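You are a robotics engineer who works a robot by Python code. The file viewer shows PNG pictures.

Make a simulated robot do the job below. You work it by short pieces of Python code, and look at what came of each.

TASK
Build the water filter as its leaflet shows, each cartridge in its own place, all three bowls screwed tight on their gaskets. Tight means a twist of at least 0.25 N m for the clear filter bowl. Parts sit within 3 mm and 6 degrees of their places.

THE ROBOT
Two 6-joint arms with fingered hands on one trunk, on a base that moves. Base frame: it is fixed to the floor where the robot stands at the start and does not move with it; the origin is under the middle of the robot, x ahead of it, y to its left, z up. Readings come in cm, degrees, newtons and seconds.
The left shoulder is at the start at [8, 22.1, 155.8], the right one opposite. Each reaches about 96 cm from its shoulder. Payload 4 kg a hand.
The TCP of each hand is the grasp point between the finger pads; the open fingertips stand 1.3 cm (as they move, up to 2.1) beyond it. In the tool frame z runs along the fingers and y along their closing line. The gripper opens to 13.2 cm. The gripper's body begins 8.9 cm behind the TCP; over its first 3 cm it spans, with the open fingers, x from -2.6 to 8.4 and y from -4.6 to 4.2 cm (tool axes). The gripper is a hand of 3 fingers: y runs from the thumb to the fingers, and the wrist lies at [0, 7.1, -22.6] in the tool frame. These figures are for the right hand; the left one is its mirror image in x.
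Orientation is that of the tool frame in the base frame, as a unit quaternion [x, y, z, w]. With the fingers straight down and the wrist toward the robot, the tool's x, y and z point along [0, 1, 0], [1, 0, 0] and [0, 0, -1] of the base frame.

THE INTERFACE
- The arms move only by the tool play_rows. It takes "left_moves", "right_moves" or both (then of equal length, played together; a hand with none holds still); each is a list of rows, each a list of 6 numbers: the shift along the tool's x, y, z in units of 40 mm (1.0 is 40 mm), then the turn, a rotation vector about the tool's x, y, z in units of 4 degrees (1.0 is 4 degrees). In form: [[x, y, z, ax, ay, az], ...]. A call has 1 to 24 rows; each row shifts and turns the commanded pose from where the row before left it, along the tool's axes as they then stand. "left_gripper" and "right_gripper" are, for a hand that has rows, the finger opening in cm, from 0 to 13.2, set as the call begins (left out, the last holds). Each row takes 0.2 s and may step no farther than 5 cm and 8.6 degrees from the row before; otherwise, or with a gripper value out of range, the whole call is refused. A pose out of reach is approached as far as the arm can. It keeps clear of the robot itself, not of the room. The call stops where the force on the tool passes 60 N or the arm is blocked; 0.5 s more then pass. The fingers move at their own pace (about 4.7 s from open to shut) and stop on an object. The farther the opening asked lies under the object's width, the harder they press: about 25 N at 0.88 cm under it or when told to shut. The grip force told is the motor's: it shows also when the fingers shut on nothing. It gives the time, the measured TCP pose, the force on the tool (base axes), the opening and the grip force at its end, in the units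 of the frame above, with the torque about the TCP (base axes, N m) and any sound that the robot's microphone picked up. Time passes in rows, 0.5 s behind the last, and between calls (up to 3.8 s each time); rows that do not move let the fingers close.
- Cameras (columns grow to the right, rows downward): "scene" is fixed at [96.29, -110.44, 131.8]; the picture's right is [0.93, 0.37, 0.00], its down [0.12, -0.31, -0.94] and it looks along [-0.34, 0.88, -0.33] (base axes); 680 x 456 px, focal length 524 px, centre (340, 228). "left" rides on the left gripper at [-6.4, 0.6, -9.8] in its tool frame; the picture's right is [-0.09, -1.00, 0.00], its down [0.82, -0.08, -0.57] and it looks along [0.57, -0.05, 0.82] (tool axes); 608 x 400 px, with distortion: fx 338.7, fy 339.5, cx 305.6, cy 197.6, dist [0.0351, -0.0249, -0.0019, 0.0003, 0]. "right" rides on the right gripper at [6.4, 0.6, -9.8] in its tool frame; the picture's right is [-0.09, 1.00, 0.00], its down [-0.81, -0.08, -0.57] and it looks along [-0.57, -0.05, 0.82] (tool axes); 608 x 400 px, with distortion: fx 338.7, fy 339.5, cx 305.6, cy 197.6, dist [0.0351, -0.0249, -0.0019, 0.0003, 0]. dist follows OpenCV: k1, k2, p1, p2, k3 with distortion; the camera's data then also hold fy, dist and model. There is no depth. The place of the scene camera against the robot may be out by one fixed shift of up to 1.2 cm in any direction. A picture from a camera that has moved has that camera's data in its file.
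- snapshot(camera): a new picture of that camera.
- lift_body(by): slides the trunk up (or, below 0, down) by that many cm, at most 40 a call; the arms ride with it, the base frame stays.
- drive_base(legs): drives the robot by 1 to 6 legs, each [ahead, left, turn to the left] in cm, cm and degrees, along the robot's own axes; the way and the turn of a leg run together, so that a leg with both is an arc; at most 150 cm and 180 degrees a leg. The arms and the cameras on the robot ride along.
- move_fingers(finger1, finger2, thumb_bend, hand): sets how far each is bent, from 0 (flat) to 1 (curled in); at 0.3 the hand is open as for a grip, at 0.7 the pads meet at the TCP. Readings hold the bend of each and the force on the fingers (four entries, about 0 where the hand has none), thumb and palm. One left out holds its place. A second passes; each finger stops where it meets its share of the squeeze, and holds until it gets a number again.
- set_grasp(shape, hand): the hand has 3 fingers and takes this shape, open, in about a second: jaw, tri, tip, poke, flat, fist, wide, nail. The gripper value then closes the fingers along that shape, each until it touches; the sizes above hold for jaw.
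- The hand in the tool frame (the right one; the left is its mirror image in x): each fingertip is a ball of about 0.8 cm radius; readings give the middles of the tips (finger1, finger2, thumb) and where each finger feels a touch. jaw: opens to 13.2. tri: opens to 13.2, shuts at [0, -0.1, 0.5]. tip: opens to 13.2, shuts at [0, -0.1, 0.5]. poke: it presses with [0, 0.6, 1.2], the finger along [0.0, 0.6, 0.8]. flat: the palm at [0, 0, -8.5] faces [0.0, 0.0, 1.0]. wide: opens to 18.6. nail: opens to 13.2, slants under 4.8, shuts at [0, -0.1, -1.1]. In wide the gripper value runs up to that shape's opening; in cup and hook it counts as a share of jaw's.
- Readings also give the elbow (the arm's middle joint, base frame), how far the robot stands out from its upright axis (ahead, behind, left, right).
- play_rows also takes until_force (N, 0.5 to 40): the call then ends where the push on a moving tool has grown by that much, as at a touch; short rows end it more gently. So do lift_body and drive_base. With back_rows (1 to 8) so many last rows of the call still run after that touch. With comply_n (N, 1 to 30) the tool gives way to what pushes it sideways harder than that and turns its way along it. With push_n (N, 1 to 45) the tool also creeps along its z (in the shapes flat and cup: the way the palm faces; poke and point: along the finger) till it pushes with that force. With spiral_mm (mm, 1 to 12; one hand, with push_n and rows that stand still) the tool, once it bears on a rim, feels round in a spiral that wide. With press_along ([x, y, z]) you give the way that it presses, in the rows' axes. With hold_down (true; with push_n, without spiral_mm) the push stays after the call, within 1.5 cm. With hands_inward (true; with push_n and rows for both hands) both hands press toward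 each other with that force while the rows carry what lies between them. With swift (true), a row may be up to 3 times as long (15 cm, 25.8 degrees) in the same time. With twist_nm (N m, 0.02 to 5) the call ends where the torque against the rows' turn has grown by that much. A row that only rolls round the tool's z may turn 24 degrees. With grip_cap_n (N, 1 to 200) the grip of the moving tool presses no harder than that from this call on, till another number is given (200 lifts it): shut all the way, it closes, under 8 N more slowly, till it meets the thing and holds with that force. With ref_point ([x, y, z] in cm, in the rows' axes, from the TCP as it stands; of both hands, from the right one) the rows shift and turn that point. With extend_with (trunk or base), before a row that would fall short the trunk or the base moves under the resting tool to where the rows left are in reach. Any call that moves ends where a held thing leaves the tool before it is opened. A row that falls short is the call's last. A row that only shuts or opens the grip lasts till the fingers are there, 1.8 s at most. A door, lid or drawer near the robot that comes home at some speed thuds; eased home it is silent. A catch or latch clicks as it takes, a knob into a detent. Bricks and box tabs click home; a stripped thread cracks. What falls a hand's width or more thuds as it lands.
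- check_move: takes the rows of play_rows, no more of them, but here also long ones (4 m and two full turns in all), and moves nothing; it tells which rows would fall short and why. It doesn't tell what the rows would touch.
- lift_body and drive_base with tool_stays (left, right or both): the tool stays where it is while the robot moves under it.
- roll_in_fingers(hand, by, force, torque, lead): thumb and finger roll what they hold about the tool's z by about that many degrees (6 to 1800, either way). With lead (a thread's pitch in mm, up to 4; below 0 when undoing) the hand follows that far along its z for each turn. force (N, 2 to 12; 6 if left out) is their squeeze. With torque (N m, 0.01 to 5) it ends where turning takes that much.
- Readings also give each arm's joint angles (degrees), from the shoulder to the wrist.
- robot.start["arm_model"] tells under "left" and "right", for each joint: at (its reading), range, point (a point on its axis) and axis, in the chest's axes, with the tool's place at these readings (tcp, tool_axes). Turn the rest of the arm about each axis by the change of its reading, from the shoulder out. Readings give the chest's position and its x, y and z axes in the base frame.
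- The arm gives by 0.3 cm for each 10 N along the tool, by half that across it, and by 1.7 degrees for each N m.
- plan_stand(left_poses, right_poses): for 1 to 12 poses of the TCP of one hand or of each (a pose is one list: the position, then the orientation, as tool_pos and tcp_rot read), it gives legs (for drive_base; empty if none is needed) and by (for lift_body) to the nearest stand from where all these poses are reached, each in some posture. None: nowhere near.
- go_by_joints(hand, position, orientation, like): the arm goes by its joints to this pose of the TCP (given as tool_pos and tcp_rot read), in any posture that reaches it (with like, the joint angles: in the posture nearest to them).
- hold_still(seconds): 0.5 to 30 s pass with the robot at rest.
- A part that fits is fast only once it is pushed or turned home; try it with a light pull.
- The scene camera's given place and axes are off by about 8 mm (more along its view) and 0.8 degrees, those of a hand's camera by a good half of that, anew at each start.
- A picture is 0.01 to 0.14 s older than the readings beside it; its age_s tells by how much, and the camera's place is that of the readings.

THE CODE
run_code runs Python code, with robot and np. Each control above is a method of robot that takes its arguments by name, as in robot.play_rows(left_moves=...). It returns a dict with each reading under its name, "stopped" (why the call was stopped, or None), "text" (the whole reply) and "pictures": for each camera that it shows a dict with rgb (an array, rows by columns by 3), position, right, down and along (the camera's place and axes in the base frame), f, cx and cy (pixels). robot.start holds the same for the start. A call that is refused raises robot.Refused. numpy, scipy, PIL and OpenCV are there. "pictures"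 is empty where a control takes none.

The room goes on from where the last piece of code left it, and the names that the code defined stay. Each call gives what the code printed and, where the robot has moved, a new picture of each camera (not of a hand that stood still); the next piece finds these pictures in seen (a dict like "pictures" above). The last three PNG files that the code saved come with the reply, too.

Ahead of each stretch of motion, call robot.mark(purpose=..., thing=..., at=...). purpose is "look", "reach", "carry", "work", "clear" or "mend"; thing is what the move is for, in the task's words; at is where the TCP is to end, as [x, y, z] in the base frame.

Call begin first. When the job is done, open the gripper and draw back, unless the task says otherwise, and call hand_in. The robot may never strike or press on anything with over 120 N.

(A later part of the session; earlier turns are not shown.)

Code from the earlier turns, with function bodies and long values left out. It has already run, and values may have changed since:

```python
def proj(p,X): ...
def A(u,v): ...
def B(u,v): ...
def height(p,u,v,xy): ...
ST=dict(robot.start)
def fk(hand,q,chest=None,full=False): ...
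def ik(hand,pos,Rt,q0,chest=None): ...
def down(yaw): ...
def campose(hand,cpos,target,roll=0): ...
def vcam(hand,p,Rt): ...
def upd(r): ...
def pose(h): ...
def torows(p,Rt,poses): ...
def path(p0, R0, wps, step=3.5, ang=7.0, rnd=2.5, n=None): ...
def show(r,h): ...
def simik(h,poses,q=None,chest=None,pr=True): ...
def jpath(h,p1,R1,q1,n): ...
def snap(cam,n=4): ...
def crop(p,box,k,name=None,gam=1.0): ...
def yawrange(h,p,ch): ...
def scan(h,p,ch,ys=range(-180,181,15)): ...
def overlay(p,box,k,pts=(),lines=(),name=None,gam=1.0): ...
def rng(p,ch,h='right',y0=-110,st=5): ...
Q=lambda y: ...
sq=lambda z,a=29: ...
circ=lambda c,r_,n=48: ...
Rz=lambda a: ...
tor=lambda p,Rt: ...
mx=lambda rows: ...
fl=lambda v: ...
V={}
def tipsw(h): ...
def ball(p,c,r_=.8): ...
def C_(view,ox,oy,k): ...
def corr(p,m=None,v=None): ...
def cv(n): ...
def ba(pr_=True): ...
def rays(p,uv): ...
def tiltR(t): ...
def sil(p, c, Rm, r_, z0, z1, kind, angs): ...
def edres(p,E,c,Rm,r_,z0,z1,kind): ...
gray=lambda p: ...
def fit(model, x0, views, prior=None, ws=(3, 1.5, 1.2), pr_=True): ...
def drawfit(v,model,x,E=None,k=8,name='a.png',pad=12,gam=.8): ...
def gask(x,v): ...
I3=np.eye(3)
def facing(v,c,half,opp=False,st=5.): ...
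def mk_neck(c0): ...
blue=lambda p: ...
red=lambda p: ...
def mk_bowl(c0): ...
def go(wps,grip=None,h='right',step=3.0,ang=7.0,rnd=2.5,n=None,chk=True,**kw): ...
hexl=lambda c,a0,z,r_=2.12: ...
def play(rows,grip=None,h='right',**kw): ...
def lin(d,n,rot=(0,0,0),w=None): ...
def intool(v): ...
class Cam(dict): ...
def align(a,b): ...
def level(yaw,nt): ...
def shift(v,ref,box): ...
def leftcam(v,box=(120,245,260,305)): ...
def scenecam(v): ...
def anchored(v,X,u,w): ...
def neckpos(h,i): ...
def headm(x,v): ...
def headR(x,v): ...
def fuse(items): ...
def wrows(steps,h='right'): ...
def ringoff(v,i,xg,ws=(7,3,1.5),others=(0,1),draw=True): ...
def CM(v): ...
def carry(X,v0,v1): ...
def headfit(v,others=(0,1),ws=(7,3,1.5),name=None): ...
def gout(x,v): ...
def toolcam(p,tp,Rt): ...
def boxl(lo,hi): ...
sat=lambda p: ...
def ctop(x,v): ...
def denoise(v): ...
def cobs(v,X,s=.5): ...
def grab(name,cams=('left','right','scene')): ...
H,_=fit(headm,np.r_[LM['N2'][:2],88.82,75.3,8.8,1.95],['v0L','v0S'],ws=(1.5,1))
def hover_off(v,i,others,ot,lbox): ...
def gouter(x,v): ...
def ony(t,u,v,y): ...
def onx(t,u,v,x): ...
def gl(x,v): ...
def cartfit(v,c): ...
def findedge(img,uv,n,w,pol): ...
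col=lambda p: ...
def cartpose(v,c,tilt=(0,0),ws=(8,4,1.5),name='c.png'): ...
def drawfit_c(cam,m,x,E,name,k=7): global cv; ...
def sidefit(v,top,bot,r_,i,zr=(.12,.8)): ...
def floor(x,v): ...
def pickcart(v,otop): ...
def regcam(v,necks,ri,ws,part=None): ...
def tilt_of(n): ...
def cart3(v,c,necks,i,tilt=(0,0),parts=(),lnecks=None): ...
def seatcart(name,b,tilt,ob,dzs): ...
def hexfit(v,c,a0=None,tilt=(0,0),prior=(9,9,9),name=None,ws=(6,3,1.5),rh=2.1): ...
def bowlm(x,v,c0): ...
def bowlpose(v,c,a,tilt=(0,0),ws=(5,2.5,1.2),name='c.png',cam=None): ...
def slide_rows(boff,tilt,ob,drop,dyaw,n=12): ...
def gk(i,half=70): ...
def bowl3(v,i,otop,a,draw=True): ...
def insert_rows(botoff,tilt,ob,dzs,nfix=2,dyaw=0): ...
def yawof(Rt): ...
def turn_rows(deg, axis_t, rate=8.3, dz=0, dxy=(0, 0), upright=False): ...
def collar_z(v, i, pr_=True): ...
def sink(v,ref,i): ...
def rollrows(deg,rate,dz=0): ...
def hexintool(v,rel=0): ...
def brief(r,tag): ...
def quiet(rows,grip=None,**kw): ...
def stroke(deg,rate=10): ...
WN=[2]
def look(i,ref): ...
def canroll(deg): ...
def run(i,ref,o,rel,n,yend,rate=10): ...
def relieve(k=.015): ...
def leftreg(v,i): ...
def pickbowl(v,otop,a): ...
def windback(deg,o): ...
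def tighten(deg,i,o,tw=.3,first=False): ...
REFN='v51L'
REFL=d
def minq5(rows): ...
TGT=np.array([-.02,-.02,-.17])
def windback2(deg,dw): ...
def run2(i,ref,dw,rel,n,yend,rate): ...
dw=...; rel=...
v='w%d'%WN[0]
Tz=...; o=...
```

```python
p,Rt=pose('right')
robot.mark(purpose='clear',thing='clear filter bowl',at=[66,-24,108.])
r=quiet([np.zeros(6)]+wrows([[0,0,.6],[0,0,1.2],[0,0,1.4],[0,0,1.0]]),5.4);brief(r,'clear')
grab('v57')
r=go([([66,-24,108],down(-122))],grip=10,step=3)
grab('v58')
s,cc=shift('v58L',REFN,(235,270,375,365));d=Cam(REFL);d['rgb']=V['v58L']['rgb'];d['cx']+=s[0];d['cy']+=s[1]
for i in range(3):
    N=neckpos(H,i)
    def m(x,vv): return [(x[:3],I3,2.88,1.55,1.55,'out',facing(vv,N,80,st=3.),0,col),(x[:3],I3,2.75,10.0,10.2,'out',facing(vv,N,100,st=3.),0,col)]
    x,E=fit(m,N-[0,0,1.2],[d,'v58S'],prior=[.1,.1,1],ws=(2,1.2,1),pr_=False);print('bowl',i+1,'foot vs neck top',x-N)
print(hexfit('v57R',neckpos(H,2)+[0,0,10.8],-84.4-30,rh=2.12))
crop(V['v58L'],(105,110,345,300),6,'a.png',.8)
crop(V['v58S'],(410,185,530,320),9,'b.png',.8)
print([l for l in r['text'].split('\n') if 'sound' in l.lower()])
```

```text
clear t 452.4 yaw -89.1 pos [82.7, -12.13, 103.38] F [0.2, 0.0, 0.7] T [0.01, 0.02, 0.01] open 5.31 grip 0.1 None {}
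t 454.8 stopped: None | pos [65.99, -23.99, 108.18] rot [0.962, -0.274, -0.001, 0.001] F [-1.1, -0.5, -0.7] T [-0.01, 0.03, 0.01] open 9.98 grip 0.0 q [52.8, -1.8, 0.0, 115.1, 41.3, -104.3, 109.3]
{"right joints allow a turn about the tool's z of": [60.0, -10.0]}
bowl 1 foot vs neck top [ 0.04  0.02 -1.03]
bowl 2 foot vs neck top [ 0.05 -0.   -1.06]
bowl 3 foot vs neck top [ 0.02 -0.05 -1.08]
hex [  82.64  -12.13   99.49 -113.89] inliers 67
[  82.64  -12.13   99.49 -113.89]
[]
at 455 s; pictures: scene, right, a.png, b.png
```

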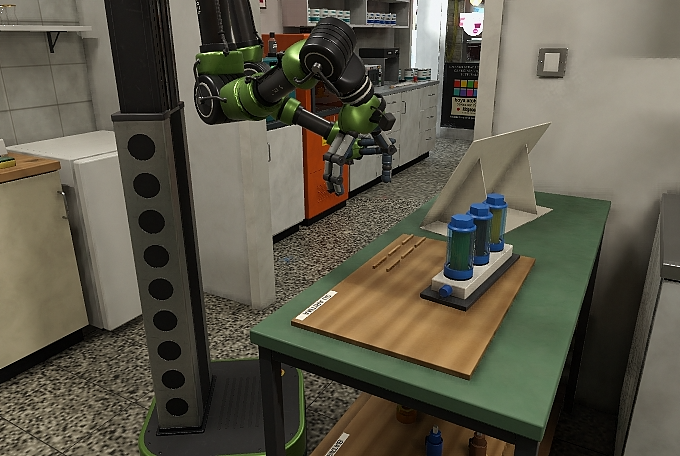

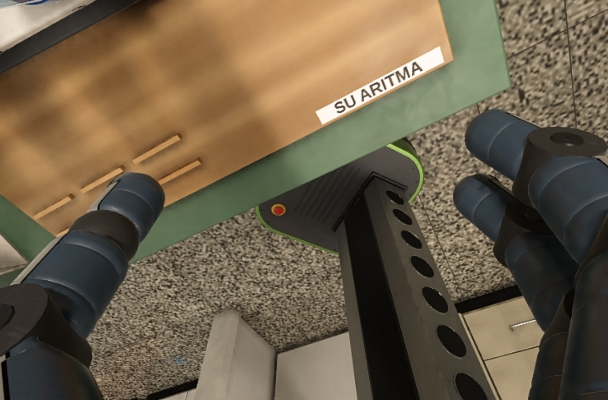

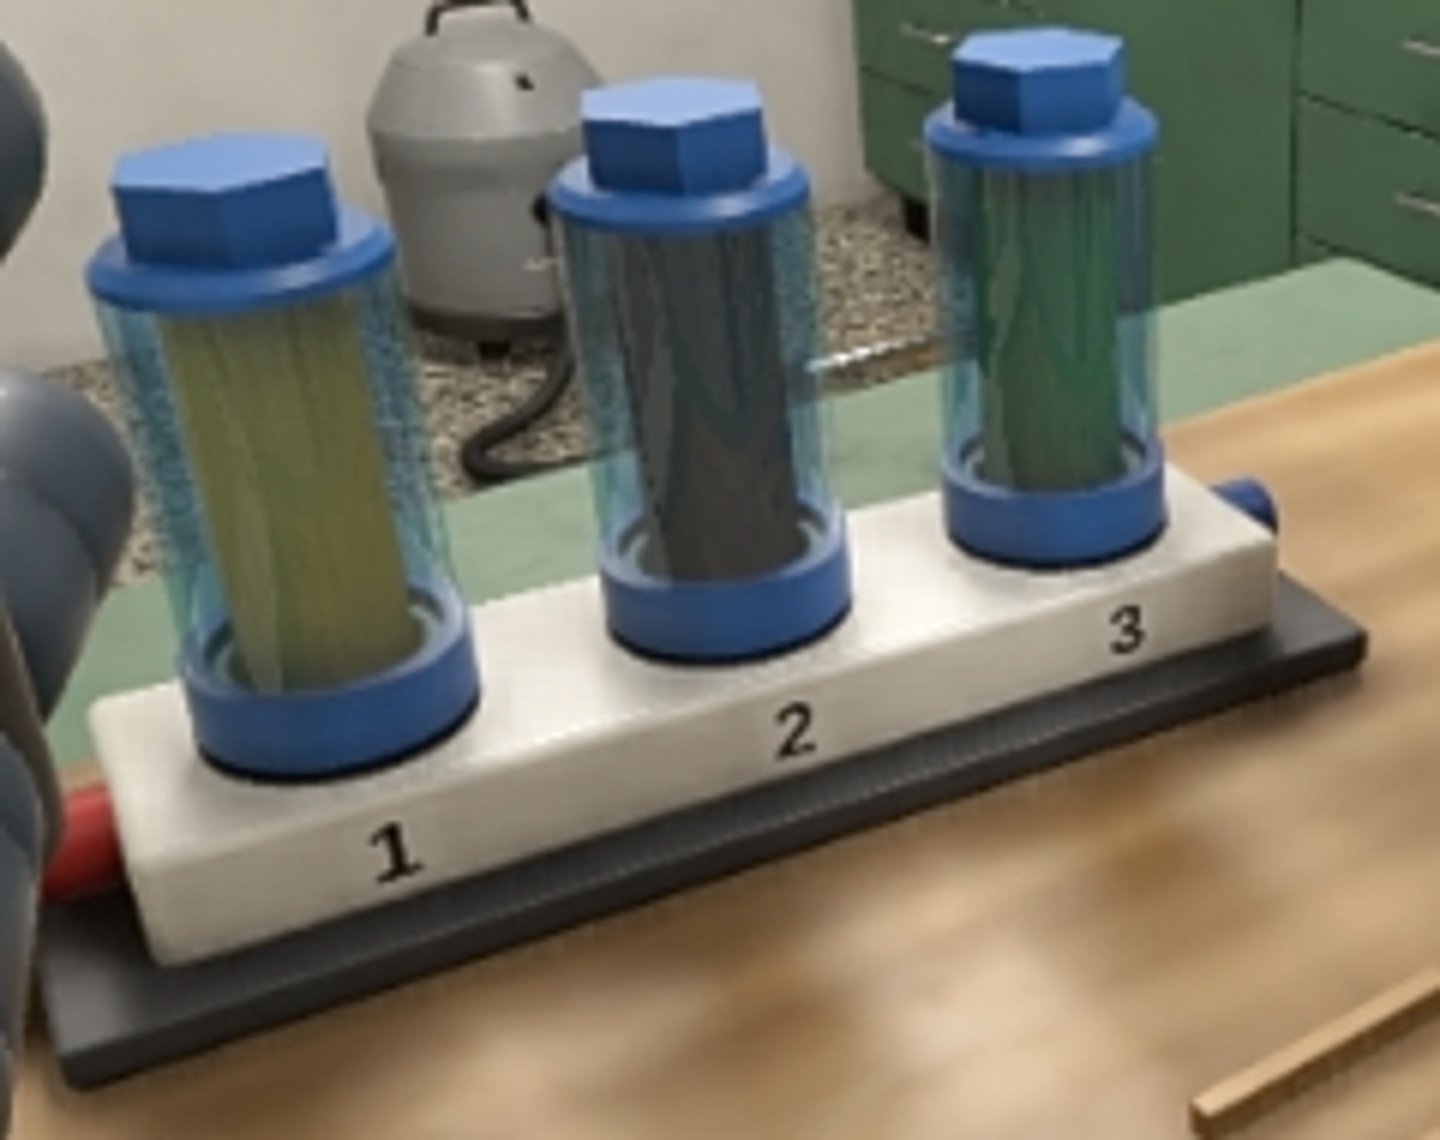

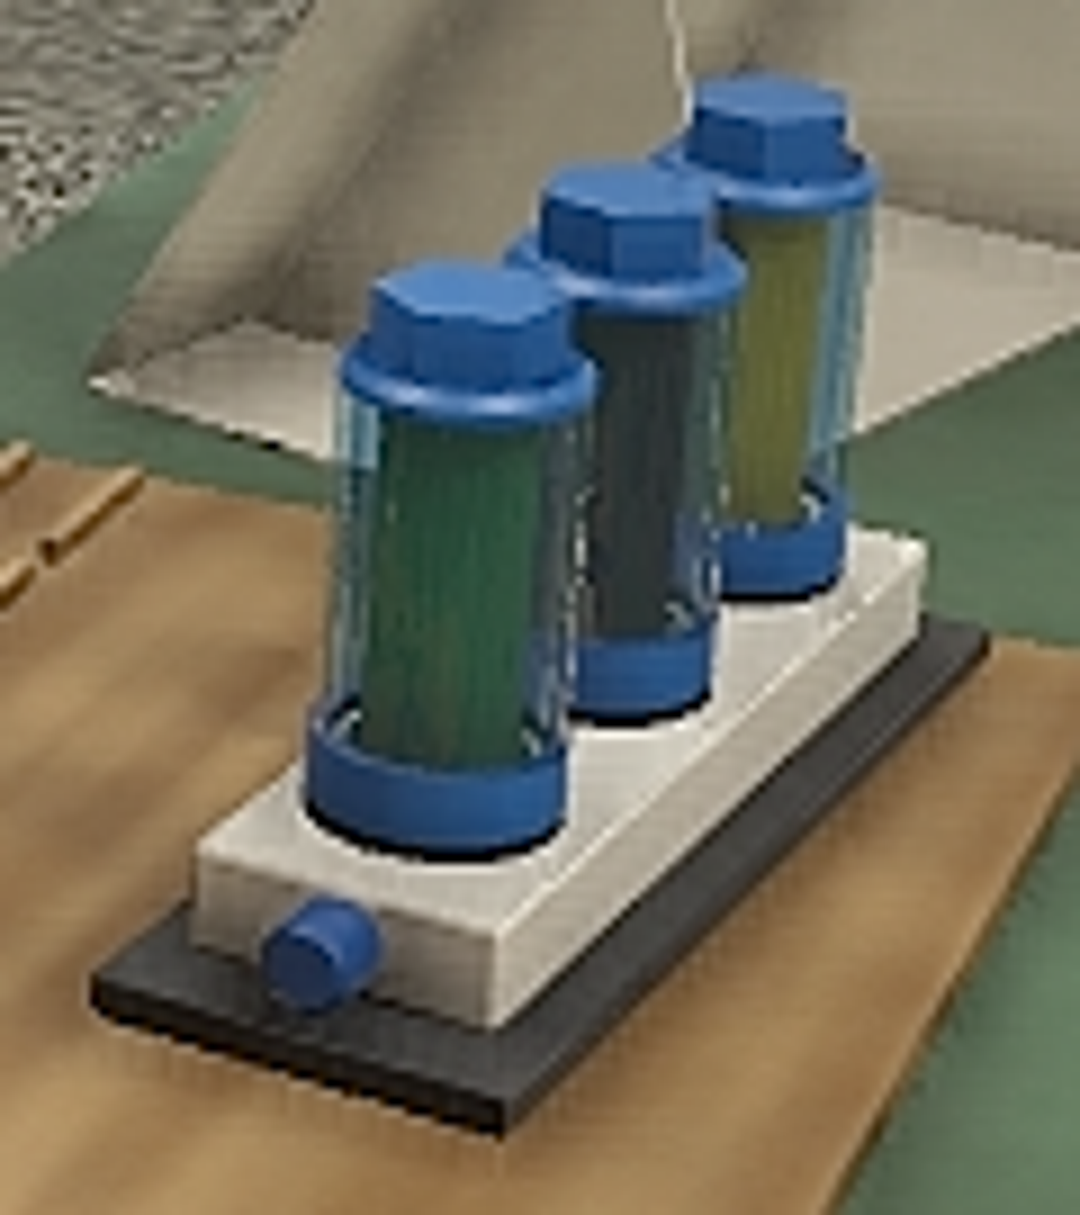

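Request:
hand_in()

```text
Handed in.
```

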